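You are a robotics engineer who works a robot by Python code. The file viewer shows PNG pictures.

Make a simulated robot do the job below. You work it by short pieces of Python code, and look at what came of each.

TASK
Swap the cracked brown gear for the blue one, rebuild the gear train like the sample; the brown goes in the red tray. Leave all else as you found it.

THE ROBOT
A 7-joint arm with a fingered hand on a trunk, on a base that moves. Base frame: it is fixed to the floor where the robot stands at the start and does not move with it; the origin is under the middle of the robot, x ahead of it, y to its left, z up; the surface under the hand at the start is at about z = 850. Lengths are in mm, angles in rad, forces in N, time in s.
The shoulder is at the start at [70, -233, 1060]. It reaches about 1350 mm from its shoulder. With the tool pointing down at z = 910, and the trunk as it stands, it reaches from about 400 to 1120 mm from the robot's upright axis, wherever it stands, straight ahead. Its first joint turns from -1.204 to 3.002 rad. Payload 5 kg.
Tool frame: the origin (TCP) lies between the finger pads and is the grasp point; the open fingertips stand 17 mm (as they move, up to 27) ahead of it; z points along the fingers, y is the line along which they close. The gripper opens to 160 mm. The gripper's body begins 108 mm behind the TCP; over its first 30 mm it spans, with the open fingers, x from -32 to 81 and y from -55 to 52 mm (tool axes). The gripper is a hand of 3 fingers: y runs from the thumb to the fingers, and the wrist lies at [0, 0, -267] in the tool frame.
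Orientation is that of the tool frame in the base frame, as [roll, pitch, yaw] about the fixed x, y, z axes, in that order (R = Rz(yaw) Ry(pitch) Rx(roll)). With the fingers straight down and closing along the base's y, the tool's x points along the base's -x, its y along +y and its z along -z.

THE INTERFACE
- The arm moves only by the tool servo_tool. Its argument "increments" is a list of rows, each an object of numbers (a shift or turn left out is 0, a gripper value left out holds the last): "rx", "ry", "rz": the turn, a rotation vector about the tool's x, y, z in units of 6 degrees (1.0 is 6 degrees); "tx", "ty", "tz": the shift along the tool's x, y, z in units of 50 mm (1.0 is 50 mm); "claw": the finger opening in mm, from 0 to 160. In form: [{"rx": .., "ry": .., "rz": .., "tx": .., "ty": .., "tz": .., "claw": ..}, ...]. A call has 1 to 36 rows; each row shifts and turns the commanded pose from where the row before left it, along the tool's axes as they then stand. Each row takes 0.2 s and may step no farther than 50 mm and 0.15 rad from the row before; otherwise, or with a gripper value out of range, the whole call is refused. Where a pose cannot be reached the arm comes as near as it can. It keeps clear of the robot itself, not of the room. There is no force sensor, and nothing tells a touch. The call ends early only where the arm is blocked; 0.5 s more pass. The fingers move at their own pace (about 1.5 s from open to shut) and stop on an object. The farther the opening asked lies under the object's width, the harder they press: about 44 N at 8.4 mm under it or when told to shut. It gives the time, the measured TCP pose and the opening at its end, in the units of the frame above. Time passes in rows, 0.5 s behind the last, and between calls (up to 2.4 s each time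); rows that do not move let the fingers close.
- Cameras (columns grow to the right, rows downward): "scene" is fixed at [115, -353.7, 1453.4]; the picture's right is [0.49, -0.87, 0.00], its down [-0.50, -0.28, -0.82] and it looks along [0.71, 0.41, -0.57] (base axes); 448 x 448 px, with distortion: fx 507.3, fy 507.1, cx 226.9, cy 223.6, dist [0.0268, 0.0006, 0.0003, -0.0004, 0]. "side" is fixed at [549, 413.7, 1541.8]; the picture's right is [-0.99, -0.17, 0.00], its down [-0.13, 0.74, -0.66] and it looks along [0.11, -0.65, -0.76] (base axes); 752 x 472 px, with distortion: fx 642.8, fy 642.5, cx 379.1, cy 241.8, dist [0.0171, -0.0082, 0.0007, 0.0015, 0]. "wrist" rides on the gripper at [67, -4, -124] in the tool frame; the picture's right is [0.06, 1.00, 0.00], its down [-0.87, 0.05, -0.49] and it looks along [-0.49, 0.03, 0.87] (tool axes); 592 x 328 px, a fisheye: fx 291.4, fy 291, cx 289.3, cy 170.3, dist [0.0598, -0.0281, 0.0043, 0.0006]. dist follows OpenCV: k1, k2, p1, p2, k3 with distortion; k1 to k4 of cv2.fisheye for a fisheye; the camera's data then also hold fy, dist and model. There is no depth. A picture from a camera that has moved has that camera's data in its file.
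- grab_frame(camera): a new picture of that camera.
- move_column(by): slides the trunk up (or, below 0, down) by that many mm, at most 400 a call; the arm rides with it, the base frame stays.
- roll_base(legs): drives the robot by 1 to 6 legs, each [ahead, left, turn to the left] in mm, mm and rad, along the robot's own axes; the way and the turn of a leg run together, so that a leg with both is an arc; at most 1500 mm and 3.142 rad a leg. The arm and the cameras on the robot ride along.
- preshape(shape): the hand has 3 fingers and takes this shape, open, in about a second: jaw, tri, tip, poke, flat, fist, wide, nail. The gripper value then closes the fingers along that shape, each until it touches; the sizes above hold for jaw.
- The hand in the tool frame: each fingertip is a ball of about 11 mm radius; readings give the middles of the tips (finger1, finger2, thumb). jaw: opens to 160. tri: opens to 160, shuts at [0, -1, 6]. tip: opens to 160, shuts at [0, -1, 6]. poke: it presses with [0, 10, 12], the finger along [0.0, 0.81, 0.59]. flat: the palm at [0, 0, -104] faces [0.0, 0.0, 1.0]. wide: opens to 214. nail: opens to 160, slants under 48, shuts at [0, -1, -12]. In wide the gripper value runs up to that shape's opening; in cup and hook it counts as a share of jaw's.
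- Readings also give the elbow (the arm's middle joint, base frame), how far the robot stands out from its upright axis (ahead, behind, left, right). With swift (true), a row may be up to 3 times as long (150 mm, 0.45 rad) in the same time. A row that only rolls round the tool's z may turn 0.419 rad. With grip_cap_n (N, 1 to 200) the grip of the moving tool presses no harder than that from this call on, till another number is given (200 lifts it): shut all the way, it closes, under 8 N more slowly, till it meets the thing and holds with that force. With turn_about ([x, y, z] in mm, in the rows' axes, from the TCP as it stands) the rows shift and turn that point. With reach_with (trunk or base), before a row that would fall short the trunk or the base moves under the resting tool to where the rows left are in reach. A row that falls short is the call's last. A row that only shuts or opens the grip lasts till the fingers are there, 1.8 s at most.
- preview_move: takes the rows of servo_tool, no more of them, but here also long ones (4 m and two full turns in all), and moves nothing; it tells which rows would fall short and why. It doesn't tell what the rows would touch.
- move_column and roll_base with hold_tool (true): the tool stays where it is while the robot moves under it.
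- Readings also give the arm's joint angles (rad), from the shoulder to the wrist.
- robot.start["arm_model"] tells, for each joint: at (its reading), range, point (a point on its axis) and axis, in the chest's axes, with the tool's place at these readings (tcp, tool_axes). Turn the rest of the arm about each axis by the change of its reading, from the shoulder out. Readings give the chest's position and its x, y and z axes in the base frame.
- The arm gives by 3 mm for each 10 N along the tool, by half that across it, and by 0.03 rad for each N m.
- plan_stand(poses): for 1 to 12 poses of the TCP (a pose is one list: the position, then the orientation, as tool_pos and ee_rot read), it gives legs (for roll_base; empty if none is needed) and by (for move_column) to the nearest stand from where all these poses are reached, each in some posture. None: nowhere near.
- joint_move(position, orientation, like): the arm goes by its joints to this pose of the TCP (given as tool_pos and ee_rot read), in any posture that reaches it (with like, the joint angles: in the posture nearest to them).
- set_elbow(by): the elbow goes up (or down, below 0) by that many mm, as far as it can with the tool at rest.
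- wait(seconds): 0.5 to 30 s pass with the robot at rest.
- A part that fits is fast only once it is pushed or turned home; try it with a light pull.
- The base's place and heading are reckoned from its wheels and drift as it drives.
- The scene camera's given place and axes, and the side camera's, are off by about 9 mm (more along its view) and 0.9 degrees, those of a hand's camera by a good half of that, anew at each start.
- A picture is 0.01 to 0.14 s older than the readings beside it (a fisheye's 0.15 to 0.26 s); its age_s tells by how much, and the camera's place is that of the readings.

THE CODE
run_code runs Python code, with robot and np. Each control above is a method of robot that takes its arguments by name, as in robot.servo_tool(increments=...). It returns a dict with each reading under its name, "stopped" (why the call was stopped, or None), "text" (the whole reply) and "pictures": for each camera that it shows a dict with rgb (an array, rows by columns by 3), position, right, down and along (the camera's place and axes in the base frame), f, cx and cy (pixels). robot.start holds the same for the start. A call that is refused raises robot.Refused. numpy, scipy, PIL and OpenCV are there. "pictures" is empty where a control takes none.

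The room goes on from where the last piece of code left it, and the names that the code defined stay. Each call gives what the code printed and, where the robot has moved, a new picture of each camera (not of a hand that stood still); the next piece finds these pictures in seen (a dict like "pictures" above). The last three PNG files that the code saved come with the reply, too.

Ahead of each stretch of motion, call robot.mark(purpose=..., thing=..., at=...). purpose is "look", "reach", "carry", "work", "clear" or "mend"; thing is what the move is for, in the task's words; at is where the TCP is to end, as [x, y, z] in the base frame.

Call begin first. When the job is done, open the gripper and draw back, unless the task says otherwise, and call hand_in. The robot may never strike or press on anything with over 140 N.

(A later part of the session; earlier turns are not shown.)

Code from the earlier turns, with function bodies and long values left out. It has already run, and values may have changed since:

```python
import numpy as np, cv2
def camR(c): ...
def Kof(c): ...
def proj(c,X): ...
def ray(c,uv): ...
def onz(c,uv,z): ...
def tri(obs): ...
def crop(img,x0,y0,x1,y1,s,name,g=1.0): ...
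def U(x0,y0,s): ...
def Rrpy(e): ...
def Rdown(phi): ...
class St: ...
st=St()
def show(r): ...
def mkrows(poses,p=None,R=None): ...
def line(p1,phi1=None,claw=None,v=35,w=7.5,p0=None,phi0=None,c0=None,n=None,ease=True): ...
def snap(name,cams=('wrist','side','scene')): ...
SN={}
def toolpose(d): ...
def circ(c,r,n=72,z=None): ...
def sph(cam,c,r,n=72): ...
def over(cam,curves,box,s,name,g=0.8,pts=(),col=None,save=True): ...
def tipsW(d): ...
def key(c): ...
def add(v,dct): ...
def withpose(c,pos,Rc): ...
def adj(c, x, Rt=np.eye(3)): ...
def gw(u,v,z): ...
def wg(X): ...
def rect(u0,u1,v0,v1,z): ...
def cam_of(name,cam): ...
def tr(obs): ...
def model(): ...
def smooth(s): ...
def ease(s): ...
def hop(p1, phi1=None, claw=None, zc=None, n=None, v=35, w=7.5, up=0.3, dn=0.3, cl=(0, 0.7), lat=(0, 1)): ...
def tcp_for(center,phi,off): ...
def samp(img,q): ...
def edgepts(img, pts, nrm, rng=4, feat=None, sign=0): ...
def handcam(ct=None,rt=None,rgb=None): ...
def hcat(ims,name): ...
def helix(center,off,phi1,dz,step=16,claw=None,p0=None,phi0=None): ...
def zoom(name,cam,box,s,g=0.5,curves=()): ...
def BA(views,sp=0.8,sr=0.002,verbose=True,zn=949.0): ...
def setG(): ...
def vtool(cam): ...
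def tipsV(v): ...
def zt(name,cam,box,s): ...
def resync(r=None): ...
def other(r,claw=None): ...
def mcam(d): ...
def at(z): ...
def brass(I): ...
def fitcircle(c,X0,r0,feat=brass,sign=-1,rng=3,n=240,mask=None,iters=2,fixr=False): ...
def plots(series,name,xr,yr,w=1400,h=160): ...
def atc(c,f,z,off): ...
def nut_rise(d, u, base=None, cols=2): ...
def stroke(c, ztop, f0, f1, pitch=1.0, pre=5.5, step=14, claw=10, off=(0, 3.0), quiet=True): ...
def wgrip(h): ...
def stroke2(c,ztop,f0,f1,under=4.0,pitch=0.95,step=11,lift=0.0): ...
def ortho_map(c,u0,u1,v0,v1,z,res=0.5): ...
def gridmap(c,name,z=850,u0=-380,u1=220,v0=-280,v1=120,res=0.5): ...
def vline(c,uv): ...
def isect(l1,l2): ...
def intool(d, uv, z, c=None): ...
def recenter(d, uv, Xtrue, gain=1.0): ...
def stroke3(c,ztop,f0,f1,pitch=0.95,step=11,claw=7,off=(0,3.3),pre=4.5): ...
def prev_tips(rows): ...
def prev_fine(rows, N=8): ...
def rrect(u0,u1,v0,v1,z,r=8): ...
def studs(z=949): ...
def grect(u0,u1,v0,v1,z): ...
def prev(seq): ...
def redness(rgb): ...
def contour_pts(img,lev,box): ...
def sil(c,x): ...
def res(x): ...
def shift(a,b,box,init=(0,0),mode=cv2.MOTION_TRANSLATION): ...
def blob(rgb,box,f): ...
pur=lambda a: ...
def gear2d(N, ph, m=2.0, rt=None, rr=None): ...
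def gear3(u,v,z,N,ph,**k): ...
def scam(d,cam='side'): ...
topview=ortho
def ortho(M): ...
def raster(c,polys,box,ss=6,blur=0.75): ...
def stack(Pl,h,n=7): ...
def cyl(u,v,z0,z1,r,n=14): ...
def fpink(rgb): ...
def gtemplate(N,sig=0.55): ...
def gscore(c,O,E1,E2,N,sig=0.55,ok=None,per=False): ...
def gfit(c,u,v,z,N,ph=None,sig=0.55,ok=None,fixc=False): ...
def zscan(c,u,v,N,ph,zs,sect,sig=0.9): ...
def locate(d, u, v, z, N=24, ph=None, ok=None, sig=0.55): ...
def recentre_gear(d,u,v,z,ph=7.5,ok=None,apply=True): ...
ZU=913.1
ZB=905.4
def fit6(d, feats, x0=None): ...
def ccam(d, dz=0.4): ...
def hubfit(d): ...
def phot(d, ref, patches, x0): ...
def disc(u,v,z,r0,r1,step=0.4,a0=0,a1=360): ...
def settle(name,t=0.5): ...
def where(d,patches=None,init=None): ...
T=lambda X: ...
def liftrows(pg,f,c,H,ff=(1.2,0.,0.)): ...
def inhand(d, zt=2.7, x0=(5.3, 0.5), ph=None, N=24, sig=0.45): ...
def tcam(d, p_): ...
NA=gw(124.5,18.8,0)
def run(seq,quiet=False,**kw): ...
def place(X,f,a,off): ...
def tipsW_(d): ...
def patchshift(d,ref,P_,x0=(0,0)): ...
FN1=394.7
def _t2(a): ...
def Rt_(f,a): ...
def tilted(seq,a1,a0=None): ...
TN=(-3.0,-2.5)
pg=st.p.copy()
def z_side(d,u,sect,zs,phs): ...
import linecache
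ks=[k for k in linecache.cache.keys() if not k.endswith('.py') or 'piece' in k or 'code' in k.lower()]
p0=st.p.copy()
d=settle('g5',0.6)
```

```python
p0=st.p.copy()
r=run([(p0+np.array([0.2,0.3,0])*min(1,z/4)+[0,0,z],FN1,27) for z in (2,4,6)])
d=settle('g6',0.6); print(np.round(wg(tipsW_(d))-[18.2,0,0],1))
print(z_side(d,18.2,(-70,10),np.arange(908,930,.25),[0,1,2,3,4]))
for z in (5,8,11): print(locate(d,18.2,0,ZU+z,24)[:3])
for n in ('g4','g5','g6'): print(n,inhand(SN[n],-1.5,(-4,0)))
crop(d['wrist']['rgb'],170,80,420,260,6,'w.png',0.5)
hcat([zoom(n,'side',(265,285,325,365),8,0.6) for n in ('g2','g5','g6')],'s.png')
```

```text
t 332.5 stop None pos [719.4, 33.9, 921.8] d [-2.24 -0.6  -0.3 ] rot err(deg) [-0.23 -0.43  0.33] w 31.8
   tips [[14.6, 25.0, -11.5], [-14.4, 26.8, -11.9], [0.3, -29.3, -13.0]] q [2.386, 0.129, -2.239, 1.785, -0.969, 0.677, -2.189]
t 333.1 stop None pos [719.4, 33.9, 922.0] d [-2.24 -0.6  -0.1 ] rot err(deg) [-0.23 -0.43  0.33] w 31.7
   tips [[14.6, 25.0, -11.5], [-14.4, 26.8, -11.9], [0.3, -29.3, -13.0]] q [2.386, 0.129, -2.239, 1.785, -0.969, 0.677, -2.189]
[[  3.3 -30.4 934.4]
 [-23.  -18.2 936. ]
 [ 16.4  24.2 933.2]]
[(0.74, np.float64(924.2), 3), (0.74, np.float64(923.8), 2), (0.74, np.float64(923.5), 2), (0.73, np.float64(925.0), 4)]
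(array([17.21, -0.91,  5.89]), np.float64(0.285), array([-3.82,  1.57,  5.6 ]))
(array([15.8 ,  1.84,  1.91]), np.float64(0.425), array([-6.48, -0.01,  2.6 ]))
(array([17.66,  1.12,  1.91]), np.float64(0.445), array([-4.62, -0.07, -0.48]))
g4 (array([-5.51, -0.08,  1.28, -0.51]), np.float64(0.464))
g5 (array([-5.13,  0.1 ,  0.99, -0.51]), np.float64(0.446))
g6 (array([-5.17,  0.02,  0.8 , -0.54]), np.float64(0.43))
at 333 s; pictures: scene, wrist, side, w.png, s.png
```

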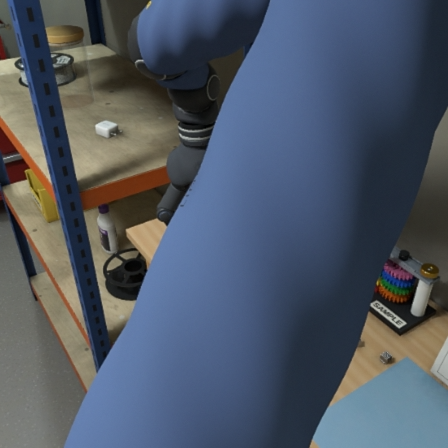

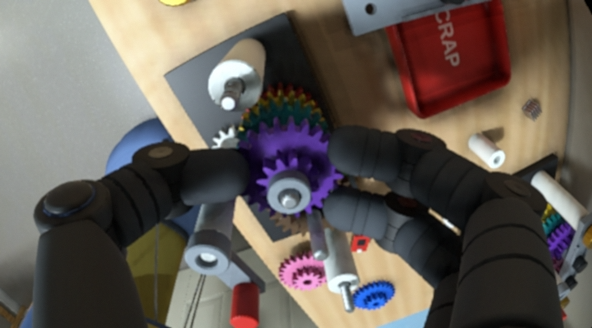

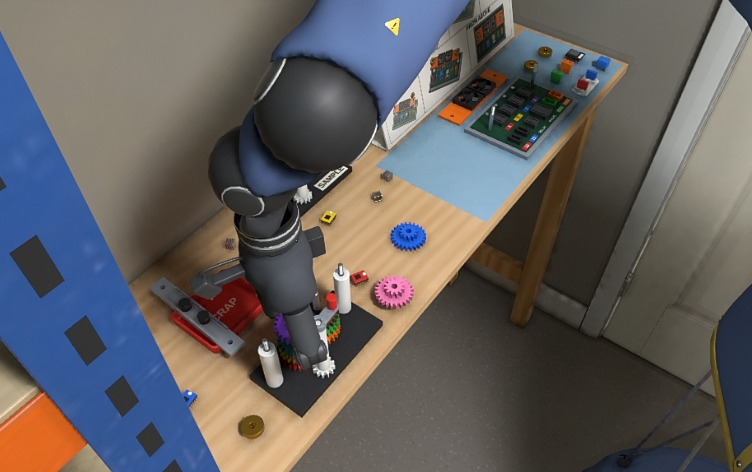

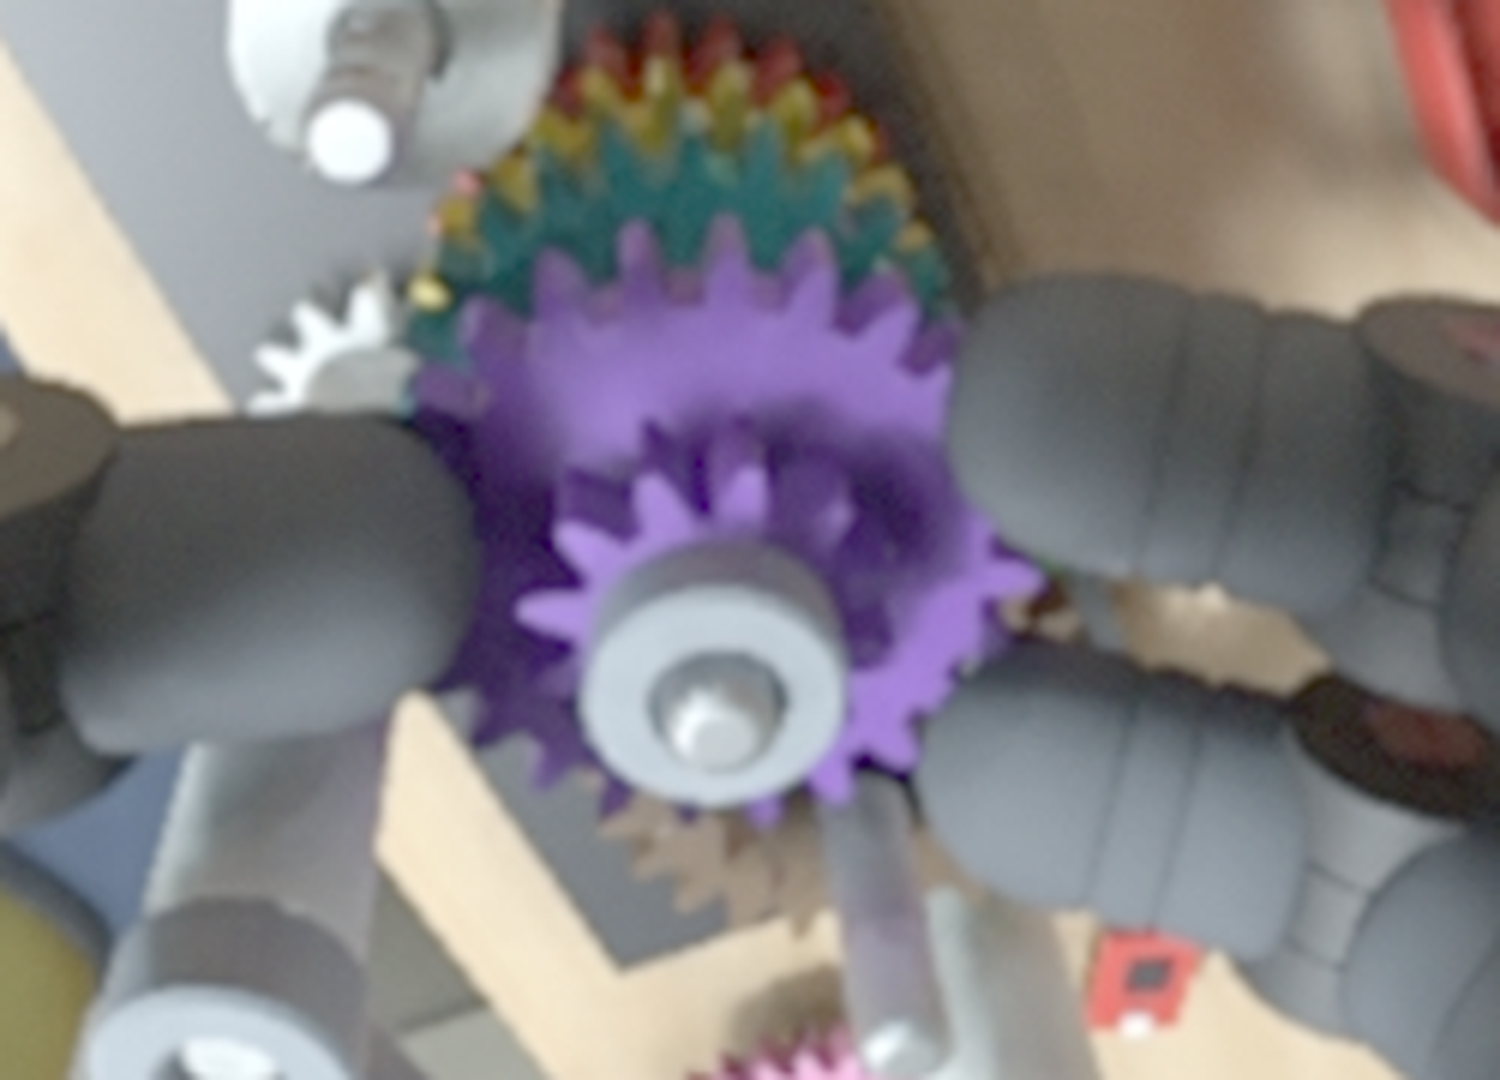

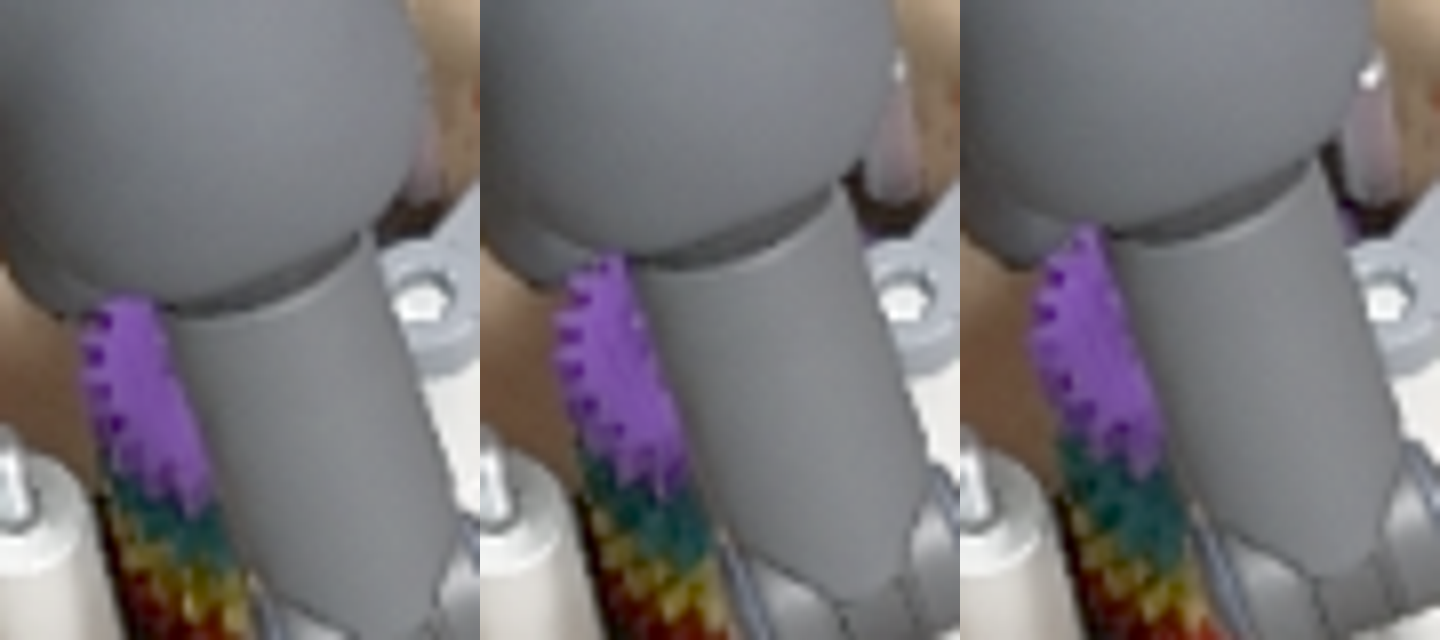

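```python
OFFU=np.array([-4.6,0.0,-0.5])
bU=place(gw(18.2,0,924.3),FN1,TN,OFFU)-st.p; print('bias',bU)
def gp(u,v,z,f,off,b,a): return place(gw(u,v,z),f,a,off)-b
seq=[(gp(18.2,0,z,FN1-df,OFFU,bU,TN),FN1-df,27) for z,df in ((927,1),(931,2.5),(935.5,3.5),(940,4),(943,4))]
r=run(seq)
d=settle('g7',0.5); print(np.round(wg(tipsW_(d))-[18.2,0,0],1))
print(inhand(d,0.8,(-5.1,0),-0.5), locate(d,18.2,0,943,24)[:3])
crop(d['wrist']['rgb'],170,80,420,260,6,'w.png',0.5)
crop(d['side']['rgb'],230,240,400,400,6,'s.png',0.7)
```

```text
bias [-0.79  1.5   1.5 ]
t 334.4 stop None pos [719.7, 34.5, 940.4] d [-2.14  0.3  -0.4 ] rot err(deg) [ 0.14 -0.52  0.38] w 31.1
   tips [[14.6, 25.0, -11.5], [-14.4, 26.8, -11.9], [-0.3, -29.3, -12.0]] q [2.398, 0.136, -2.227, 1.77, -0.991, 0.707, -2.142]
t 334.9 stop None pos [719.7, 34.5, 940.5] d [-2.14  0.3  -0.3 ] rot err(deg) [ 0.14 -0.52  0.38] w 31.1
   tips [[14.6, 25.0, -11.5], [-14.4, 26.8, -11.9], [-0.3, -29.3, -12.0]] q [2.398, 0.136, -2.227, 1.77, -0.993, 0.707, -2.142]
[[  1.9 -30.5 952.8]
 [-23.5 -16.5 954.3]
 [ 18.2  23.4 950.9]]
(array([-4.78, -0.34,  0.24, -0.4 ]), np.float64(0.513)) (array([19.23, -0.31, 12.93]), np.float64(0.523), array([-3.59, -0.47, -2.22]))
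at 335 s; pictures: scene, wrist, side, w.png, s.png
```

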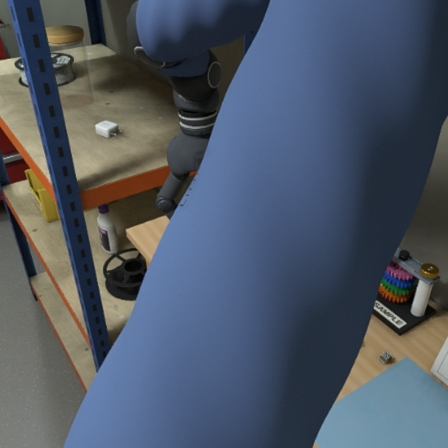

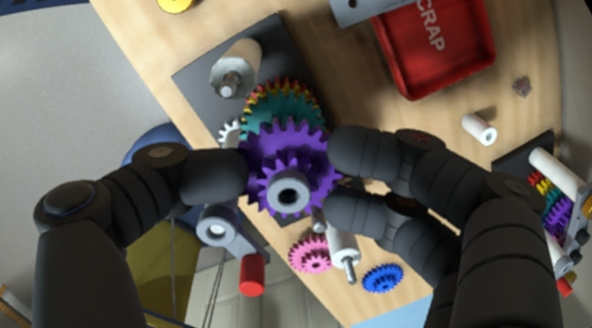

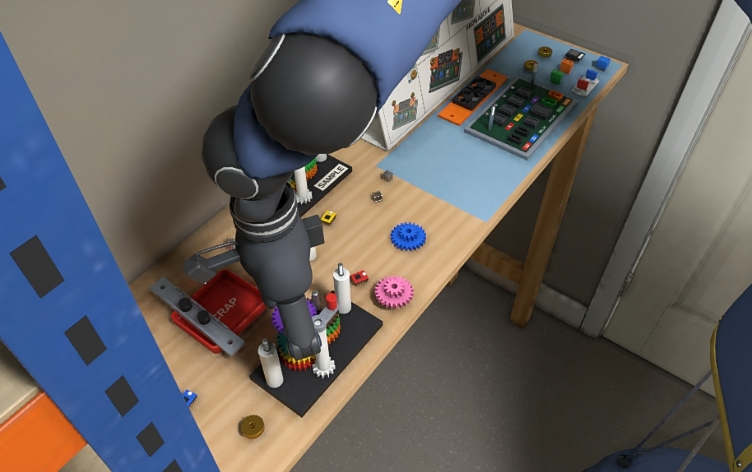

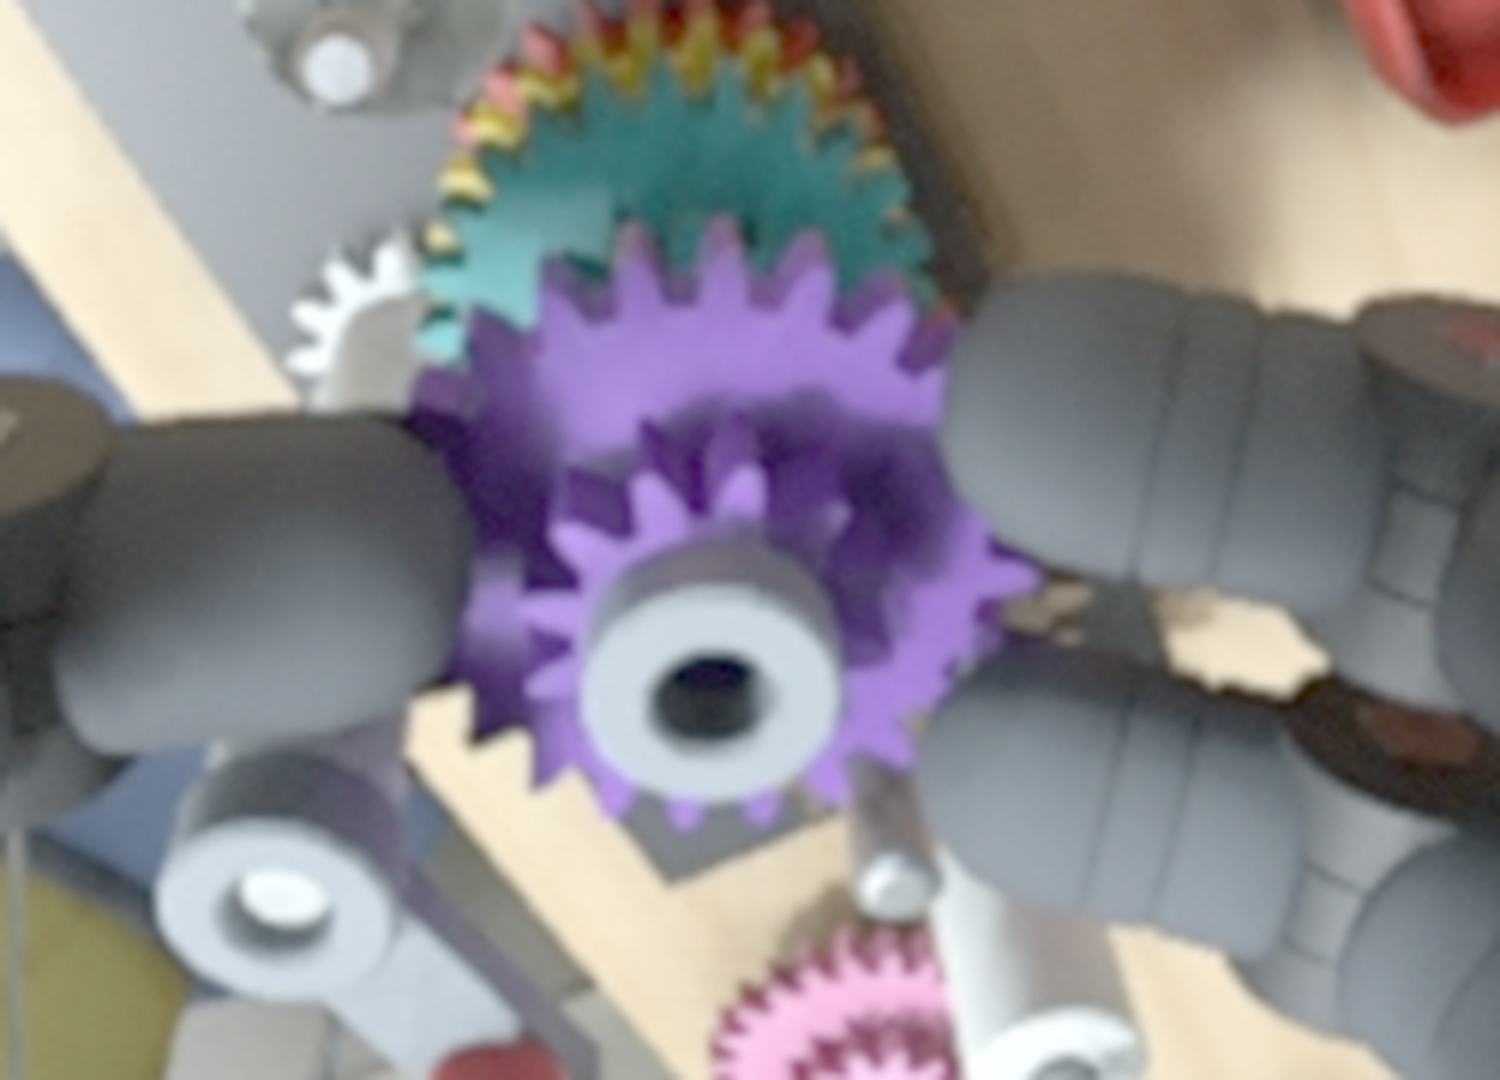

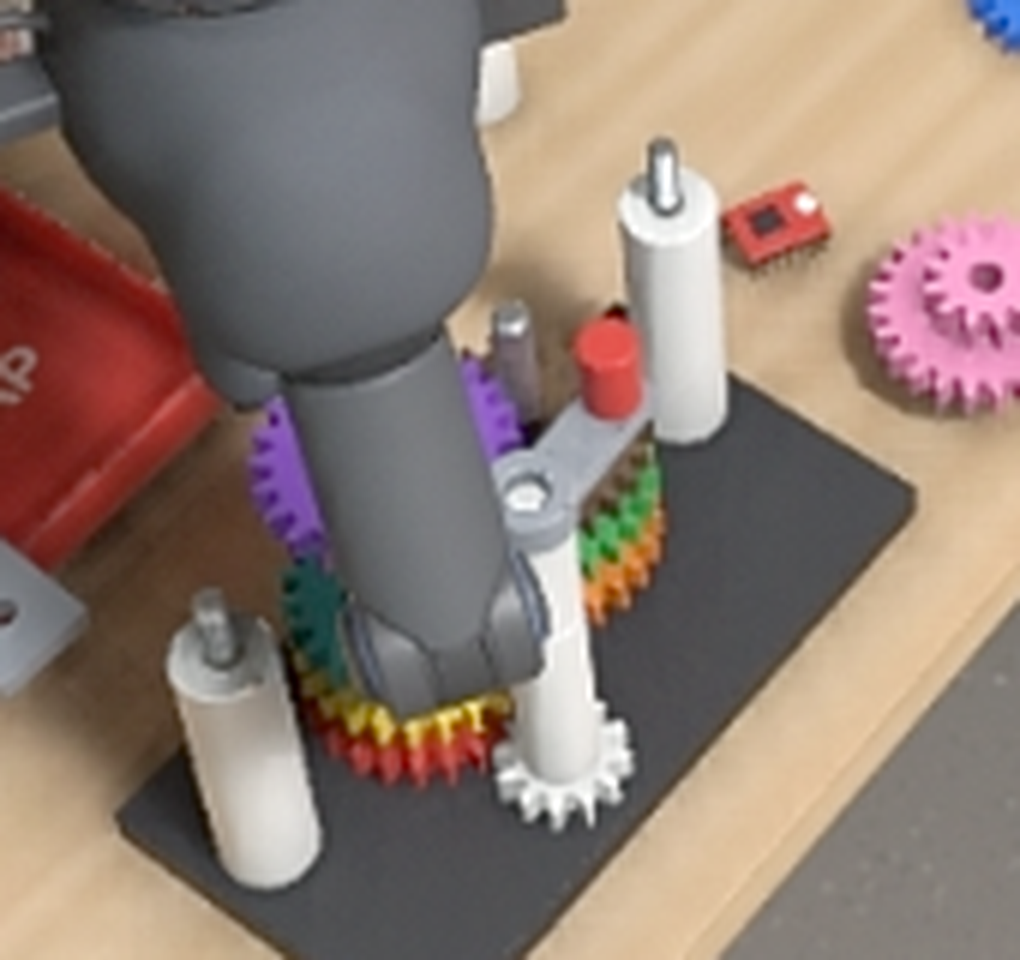

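```python
FNA=405.2; f0=st.phi
print(wg(np.array([NA[0],NA[1],862.5])))
W=[(18.2,0,947,0),(18.2,0,950.5,0),(18.2,-0.2,953.8,0),(19,-2,958,0),(23,-5,963,.05),(33,-7,966,.15),(49,-6,967,.3),(69,-2,967,.5),(90,5,965,.7),(108,12,958,.88),(119.5,16.5,944,.97),(124,18.5,924,1),(124.5,18.8,904,1),(124.5,18.8,889,1),(124.5,18.8,880,1),(124.5,18.8,876.5,1)]
bD=np.array([-0.3,1.2,1.4])
seq=[]
for u,v,z,k in W:
    f=f0+(FNA-f0)*k; seq.append((gp(u,v,z,f,OFFU,bU+(bD-bU)*k,TN),f,27))
r=run(seq)
d=settle('g8',0.5)
print(inhand(d,0.5,(-4.9,-0.3),-0.5), locate(d,124.5,18.8,876.5,24)[:3])
crop(d['wrist']['rgb'],170,60,420,260,5,'w.png',0.5)
crop(d['side']['rgb'],180,330,350,470,6,'s.png',0.7)
```

```text
[124.5  18.8 862.5]
t 338.4 stop None pos [750.3, 139.0, 874.7] d [-1.44  0.2   0.3 ] rot err(deg) [-0.18 -0.35  0.1 ] w 31.5
   tips [[14.6, 25.0, -11.5], [-16.0, 27.9, -11.6], [0.1, -28.4, -12.5]] q [2.297, -0.052, -2.244, 1.614, -0.916, 0.688, -2.307]
t 338.9 stop None pos [750.3, 139.0, 874.8] d [-1.44  0.2   0.4 ] rot err(deg) [-0.1  -0.35  0.16] w 31.5
   tips [[14.6, 25.0, -11.5], [-16.0, 27.9, -11.6], [0.1, -28.4, -12.5]] q [2.297, -0.052, -2.244, 1.614, -0.916, 0.688, -2.307]
(array([-1.77, -0.06, -3.7 , -0.77]), np.float64(0.386)) (array([125.61,  20.61,  12.35]), np.float64(0.387), array([-3.85,  0.09, -1.46]))
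at 339 s; pictures: scene, wrist, side, w.png, s.png
```

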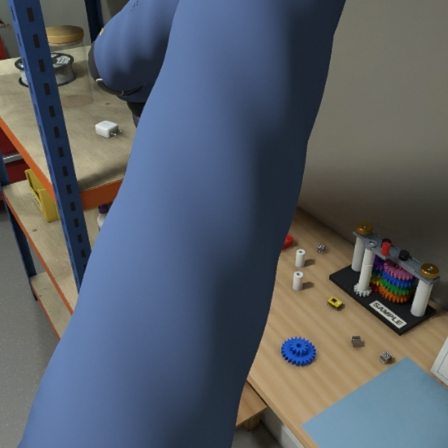

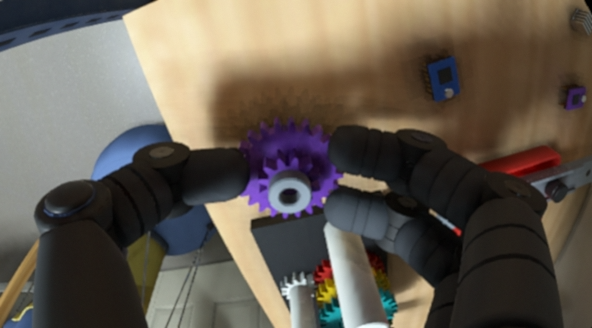

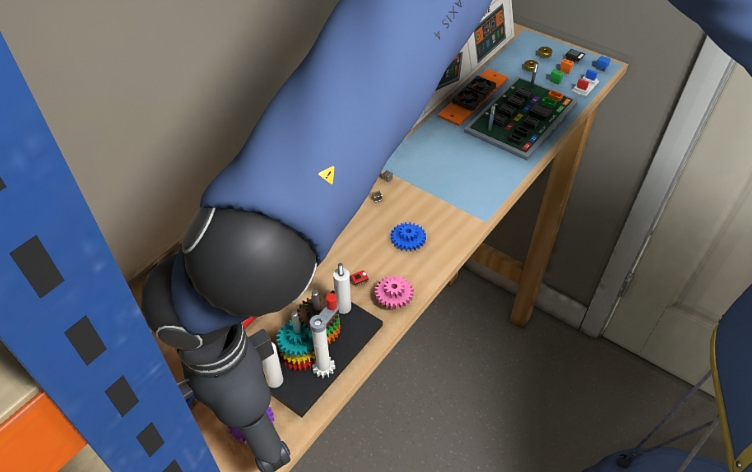

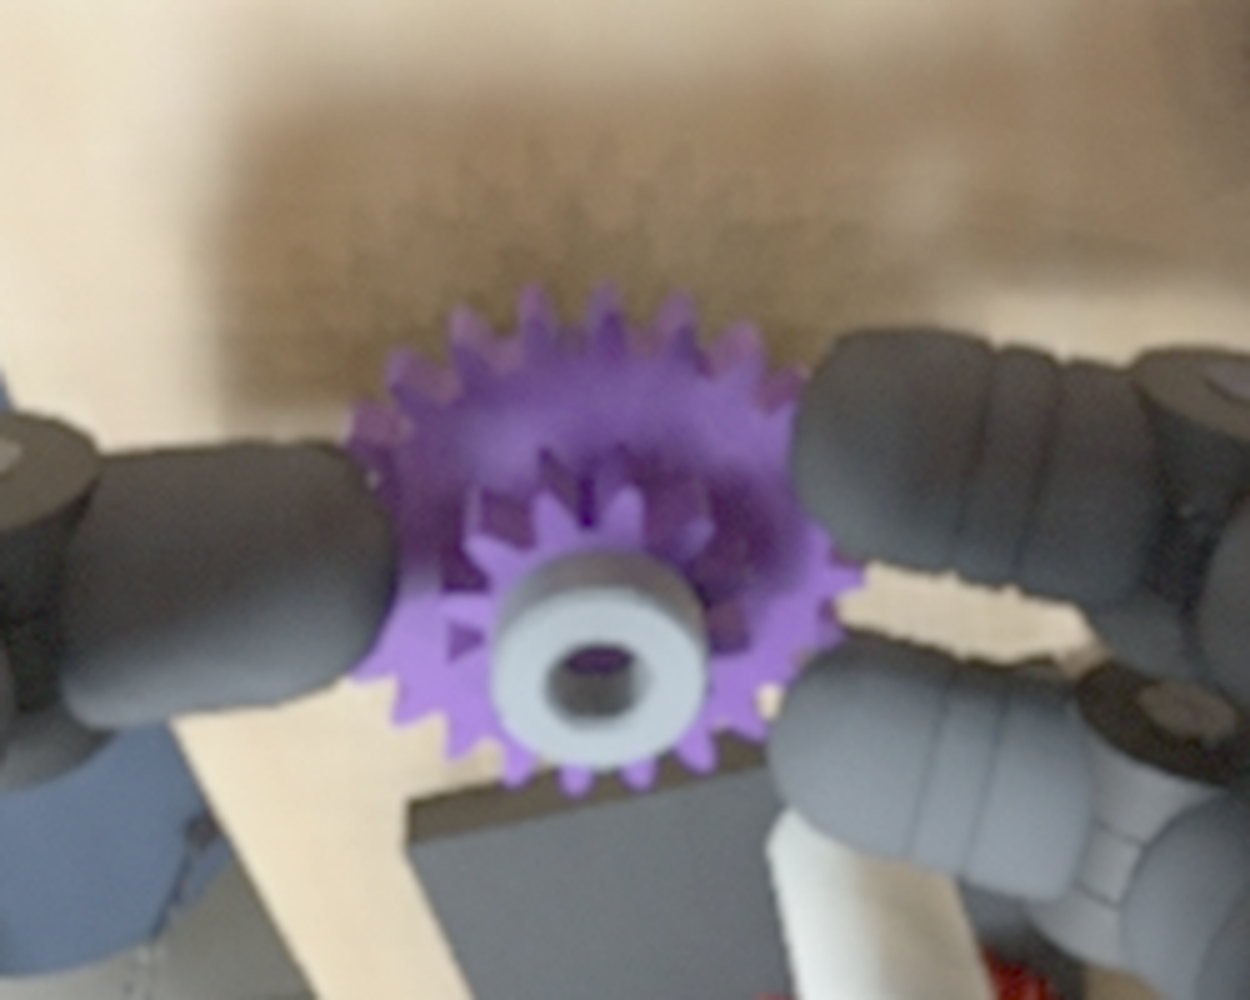

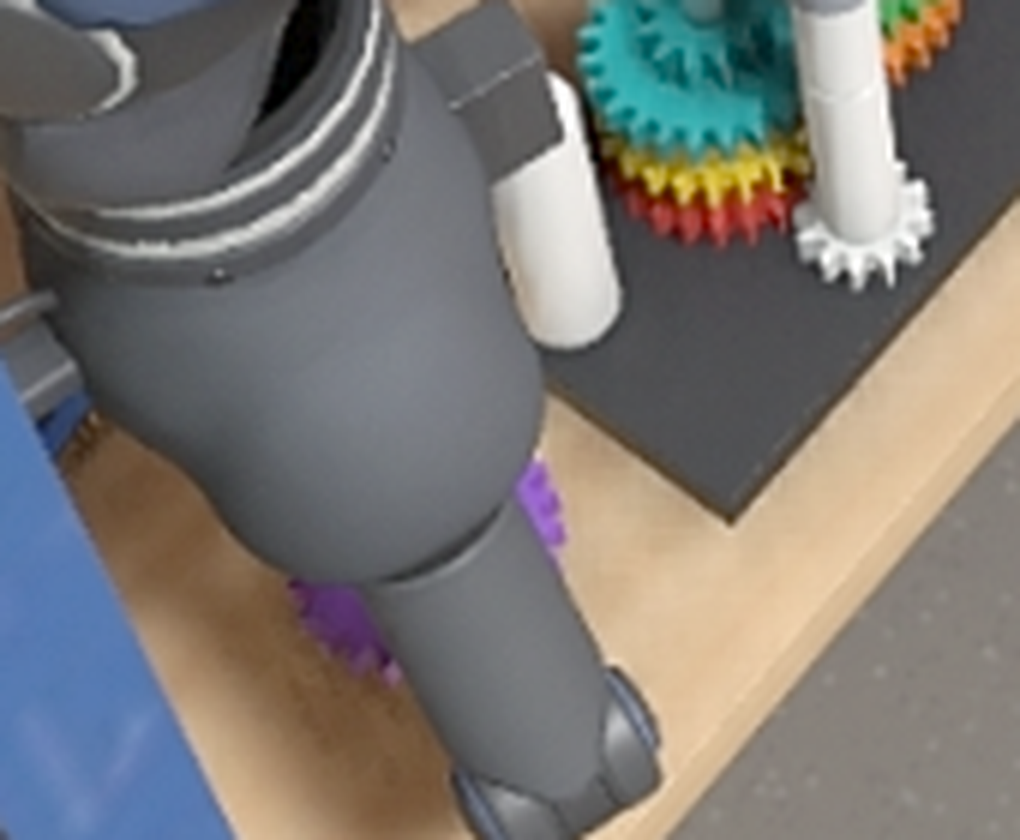

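```python
seq=[(gp(124.5,18.8,z,FNA,OFFU,bD,TN),FNA,27) for z in (873,870.5,869.3,868.9)]
r=run(seq,quiet=True)
pPur=st.p.copy()
robot.mark(purpose='clear',thing='purple gear with its spacer (resting on nut A)',at=list(map(float,pPur+[0,0,20])))
r=run([(pPur,FNA,46)],grip_cap_n=200)
r=run([(pPur+[0,0,4],FNA,46),(pPur+[0,0,12],FNA,46)],quiet=True)
d=settle('g9',0.5)
print(locate(d,124.5,18.8,869.5,24)[:3])
crop(d['wrist']['rgb'],170,60,420,260,5,'w.png',0.5)
crop(d['side']['rgb'],180,330,350,470,6,'s.png',0.7)
```

```text
t 341.7 stop None pos [750.0, 138.6, 865.9] d [-1.74 -0.2  -0.9 ] rot err(deg) [-0.1  -0.35  0.16] w 48.5
   tips [[15.0, 35.9, -11.7], [-14.6, 35.6, -12.2], [0.2, -35.1, -12.8]] q [2.288, -0.054, -2.246, 1.613, -0.913, 0.677, -2.306]
t 343.1 stop None pos [749.9, 138.1, 877.1] d [-1.84 -0.7  -1.7 ] rot err(deg) [-0.1  -0.18  0.09] w 47.4
   tips [[14.6, 33.1, -11.5], [-15.2, 33.8, -11.9], [0.2, -35.1, -12.8]] q [2.3, -0.051, -2.244, 1.611, -0.92, 0.691, -2.311]
(array([121.81,  17.87,   8.5 ]), np.float64(0.199), array([-4.82,  1.7 ,  9.34]))
at 343 s; pictures: scene, wrist, side, w.png, s.png
```

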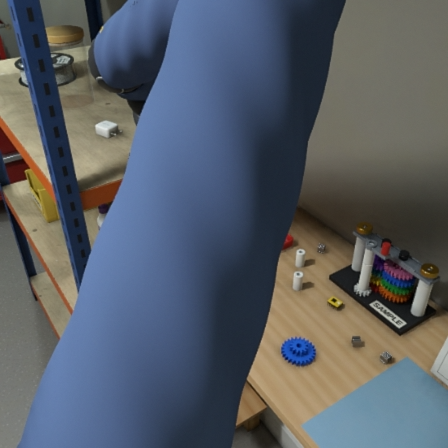

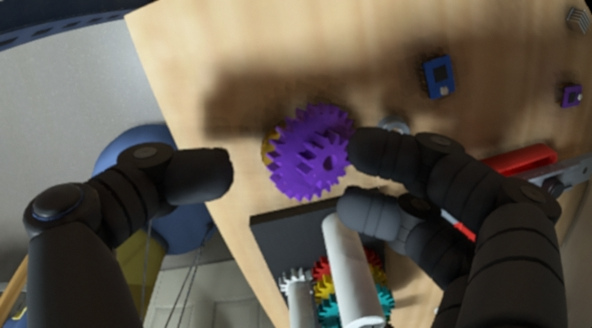

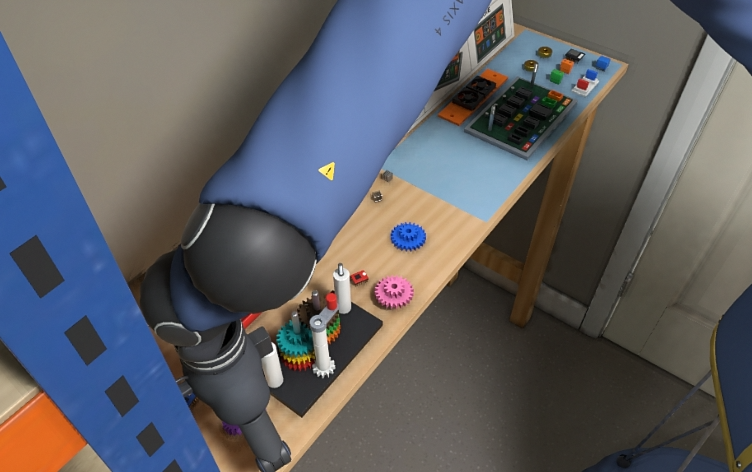

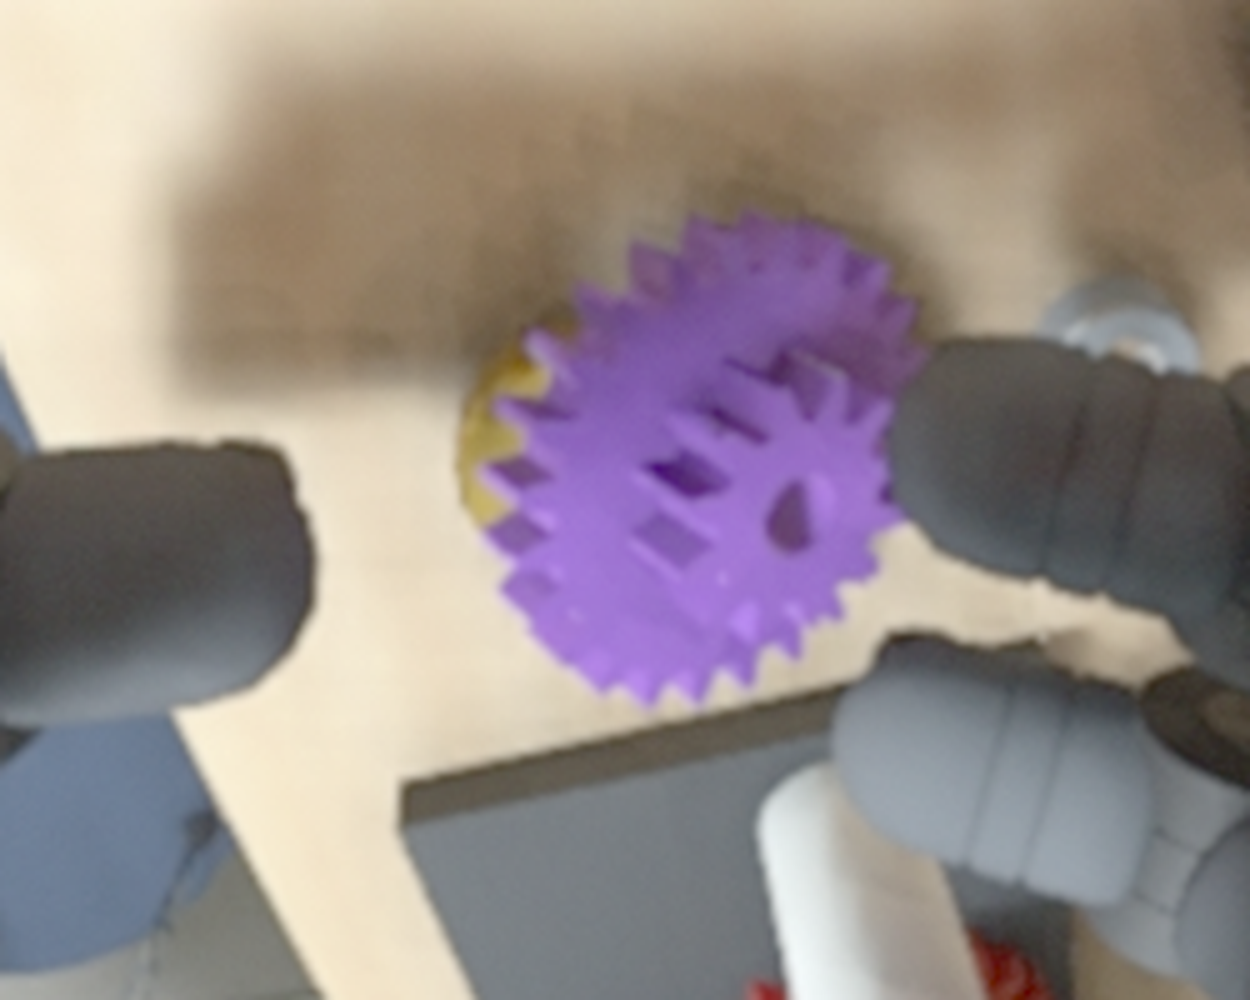

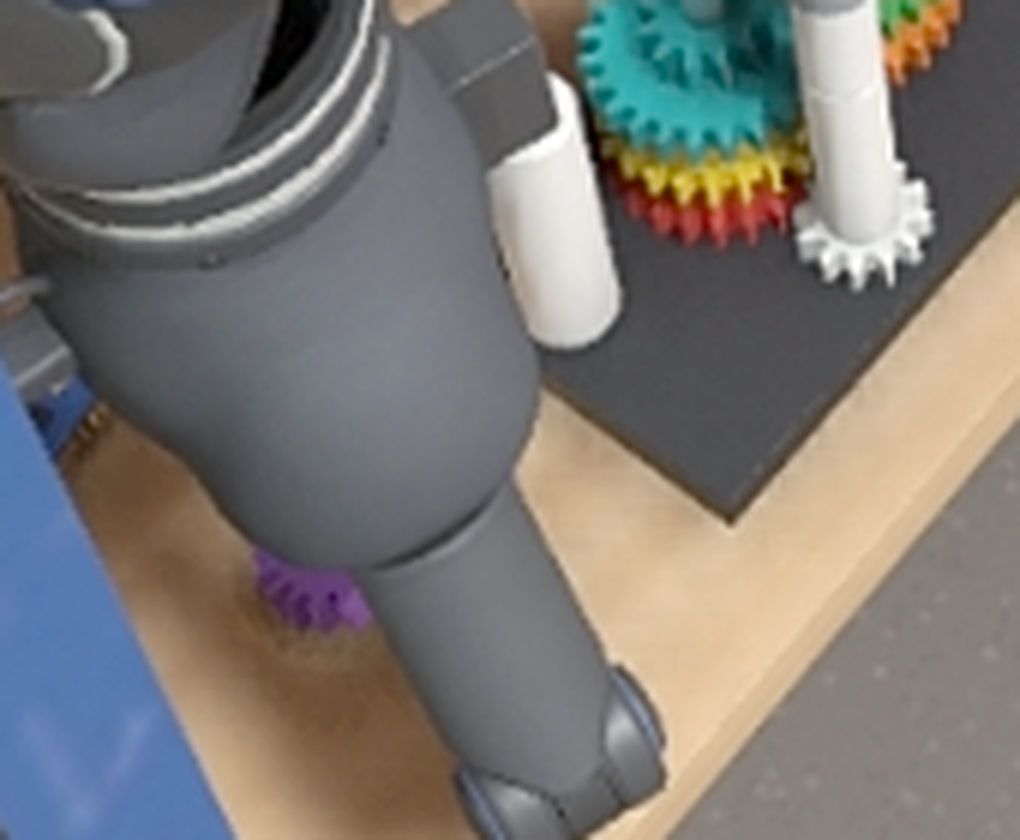

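```python
d=snap('g10')
c=mcam(d)
crop(d['wrist']['rgb'],150,90,450,260,6,'w.png',0.45)
print(np.round(wg(tipsW_(d)),1))
print('spacer',wg(onz(c,np.array([[394.,130.]]),857.2)))
topview(c,120,0,60,857,0.12,0.5).save('t.png')
```

```text
[[130.8 -17.6 889.8]
 [102.3  -9.1 891.5]
 [138.1  51.7 887.9]]
spacer [120.5  -39.41 857.2 ]
at 343 s; pictures: w.png, t.png
```

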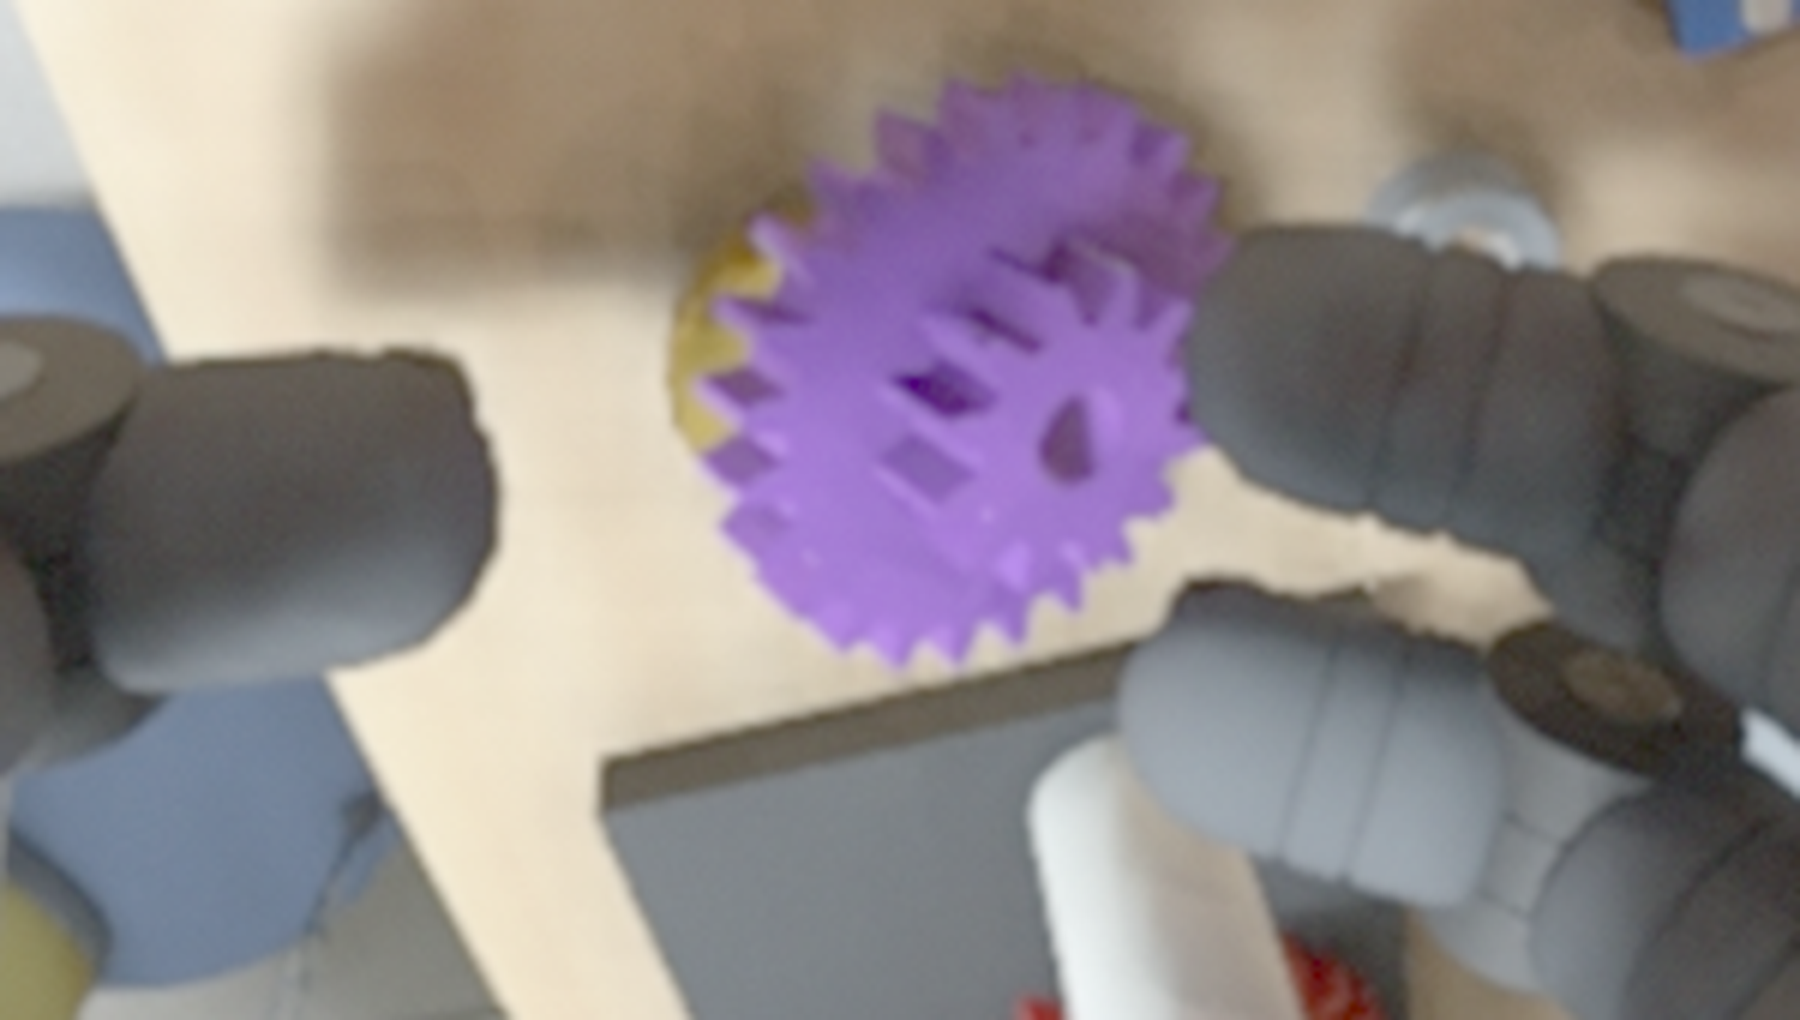

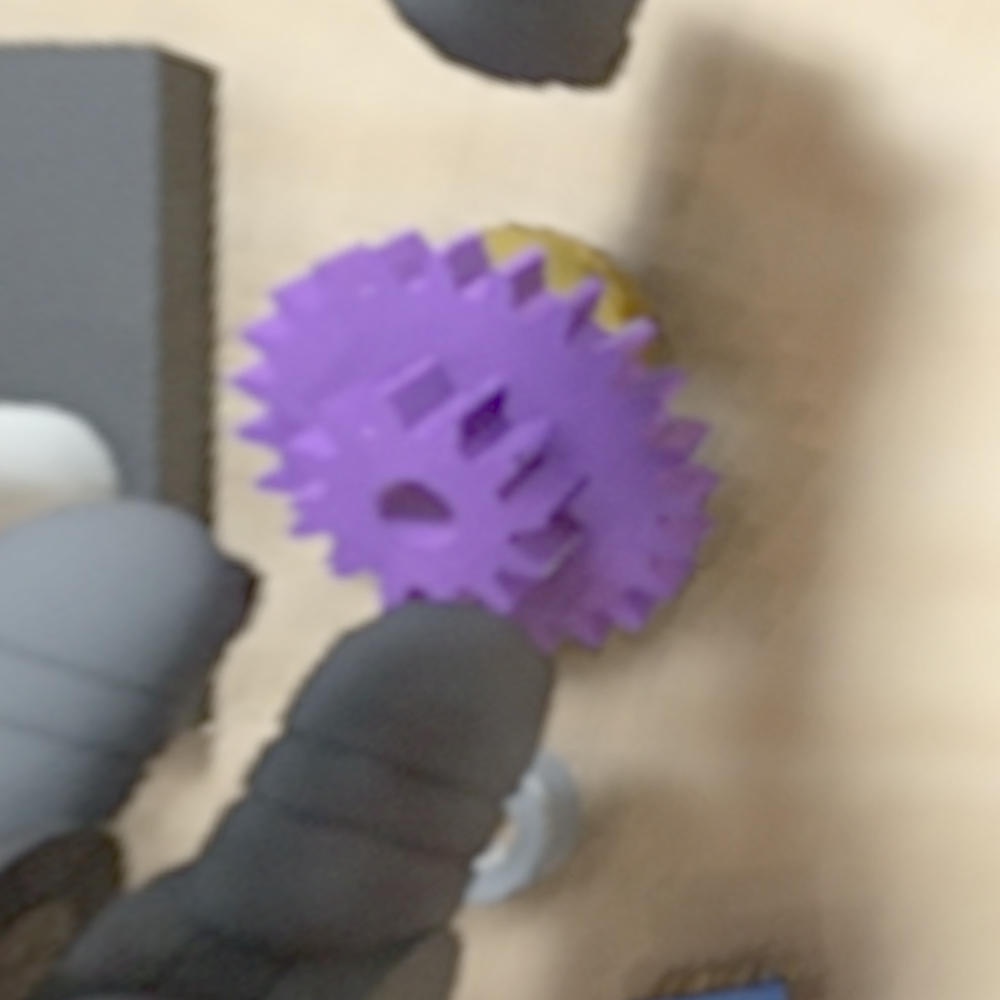

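```python
FB2=438.2; TL=(-1.2,0.0); OFFB=np.array([2.5,0.0,-2.3])
pB=gp(-18.2,0,ZB,FB2,OFFB,np.array([-0.7,0.9,1.3]),TL); print(pB)
robot.mark(purpose='reach',thing='cracked brown gear',at=list(map(float,pB)))
p0=st.p.copy()
r=run(tilted([(p0+[0,0,8],FNA,46),(p0+[0,0,22],FNA+2,46),(p0+[0,0,34],FNA+5,46)],TL),quiet=True)
d=settle('h0',0.5)
crop(d['wrist']['rgb'],170,30,450,230,6,'w.png',0.5)
topview(mcam(d),120,0,60,857,0.12,0.5).save('t.png')
```

```text
[700.9   -2.43 901.8 ]
t 344.7 stop None pos [749.8, 136.8, 911.9] d [-1.94 -2.   -0.9 ] rot err(deg) [-0.16 -0.28  0.31] w 47.4
   tips [[14.6, 33.1, -11.5], [-15.2, 33.8, -11.9], [0.2, -35.1, -12.8]] q [2.339, -0.01, -2.227, 1.628, -0.887, 0.707, -2.393]
at 345 s; pictures: scene, wrist, side, w.png, t.png
```

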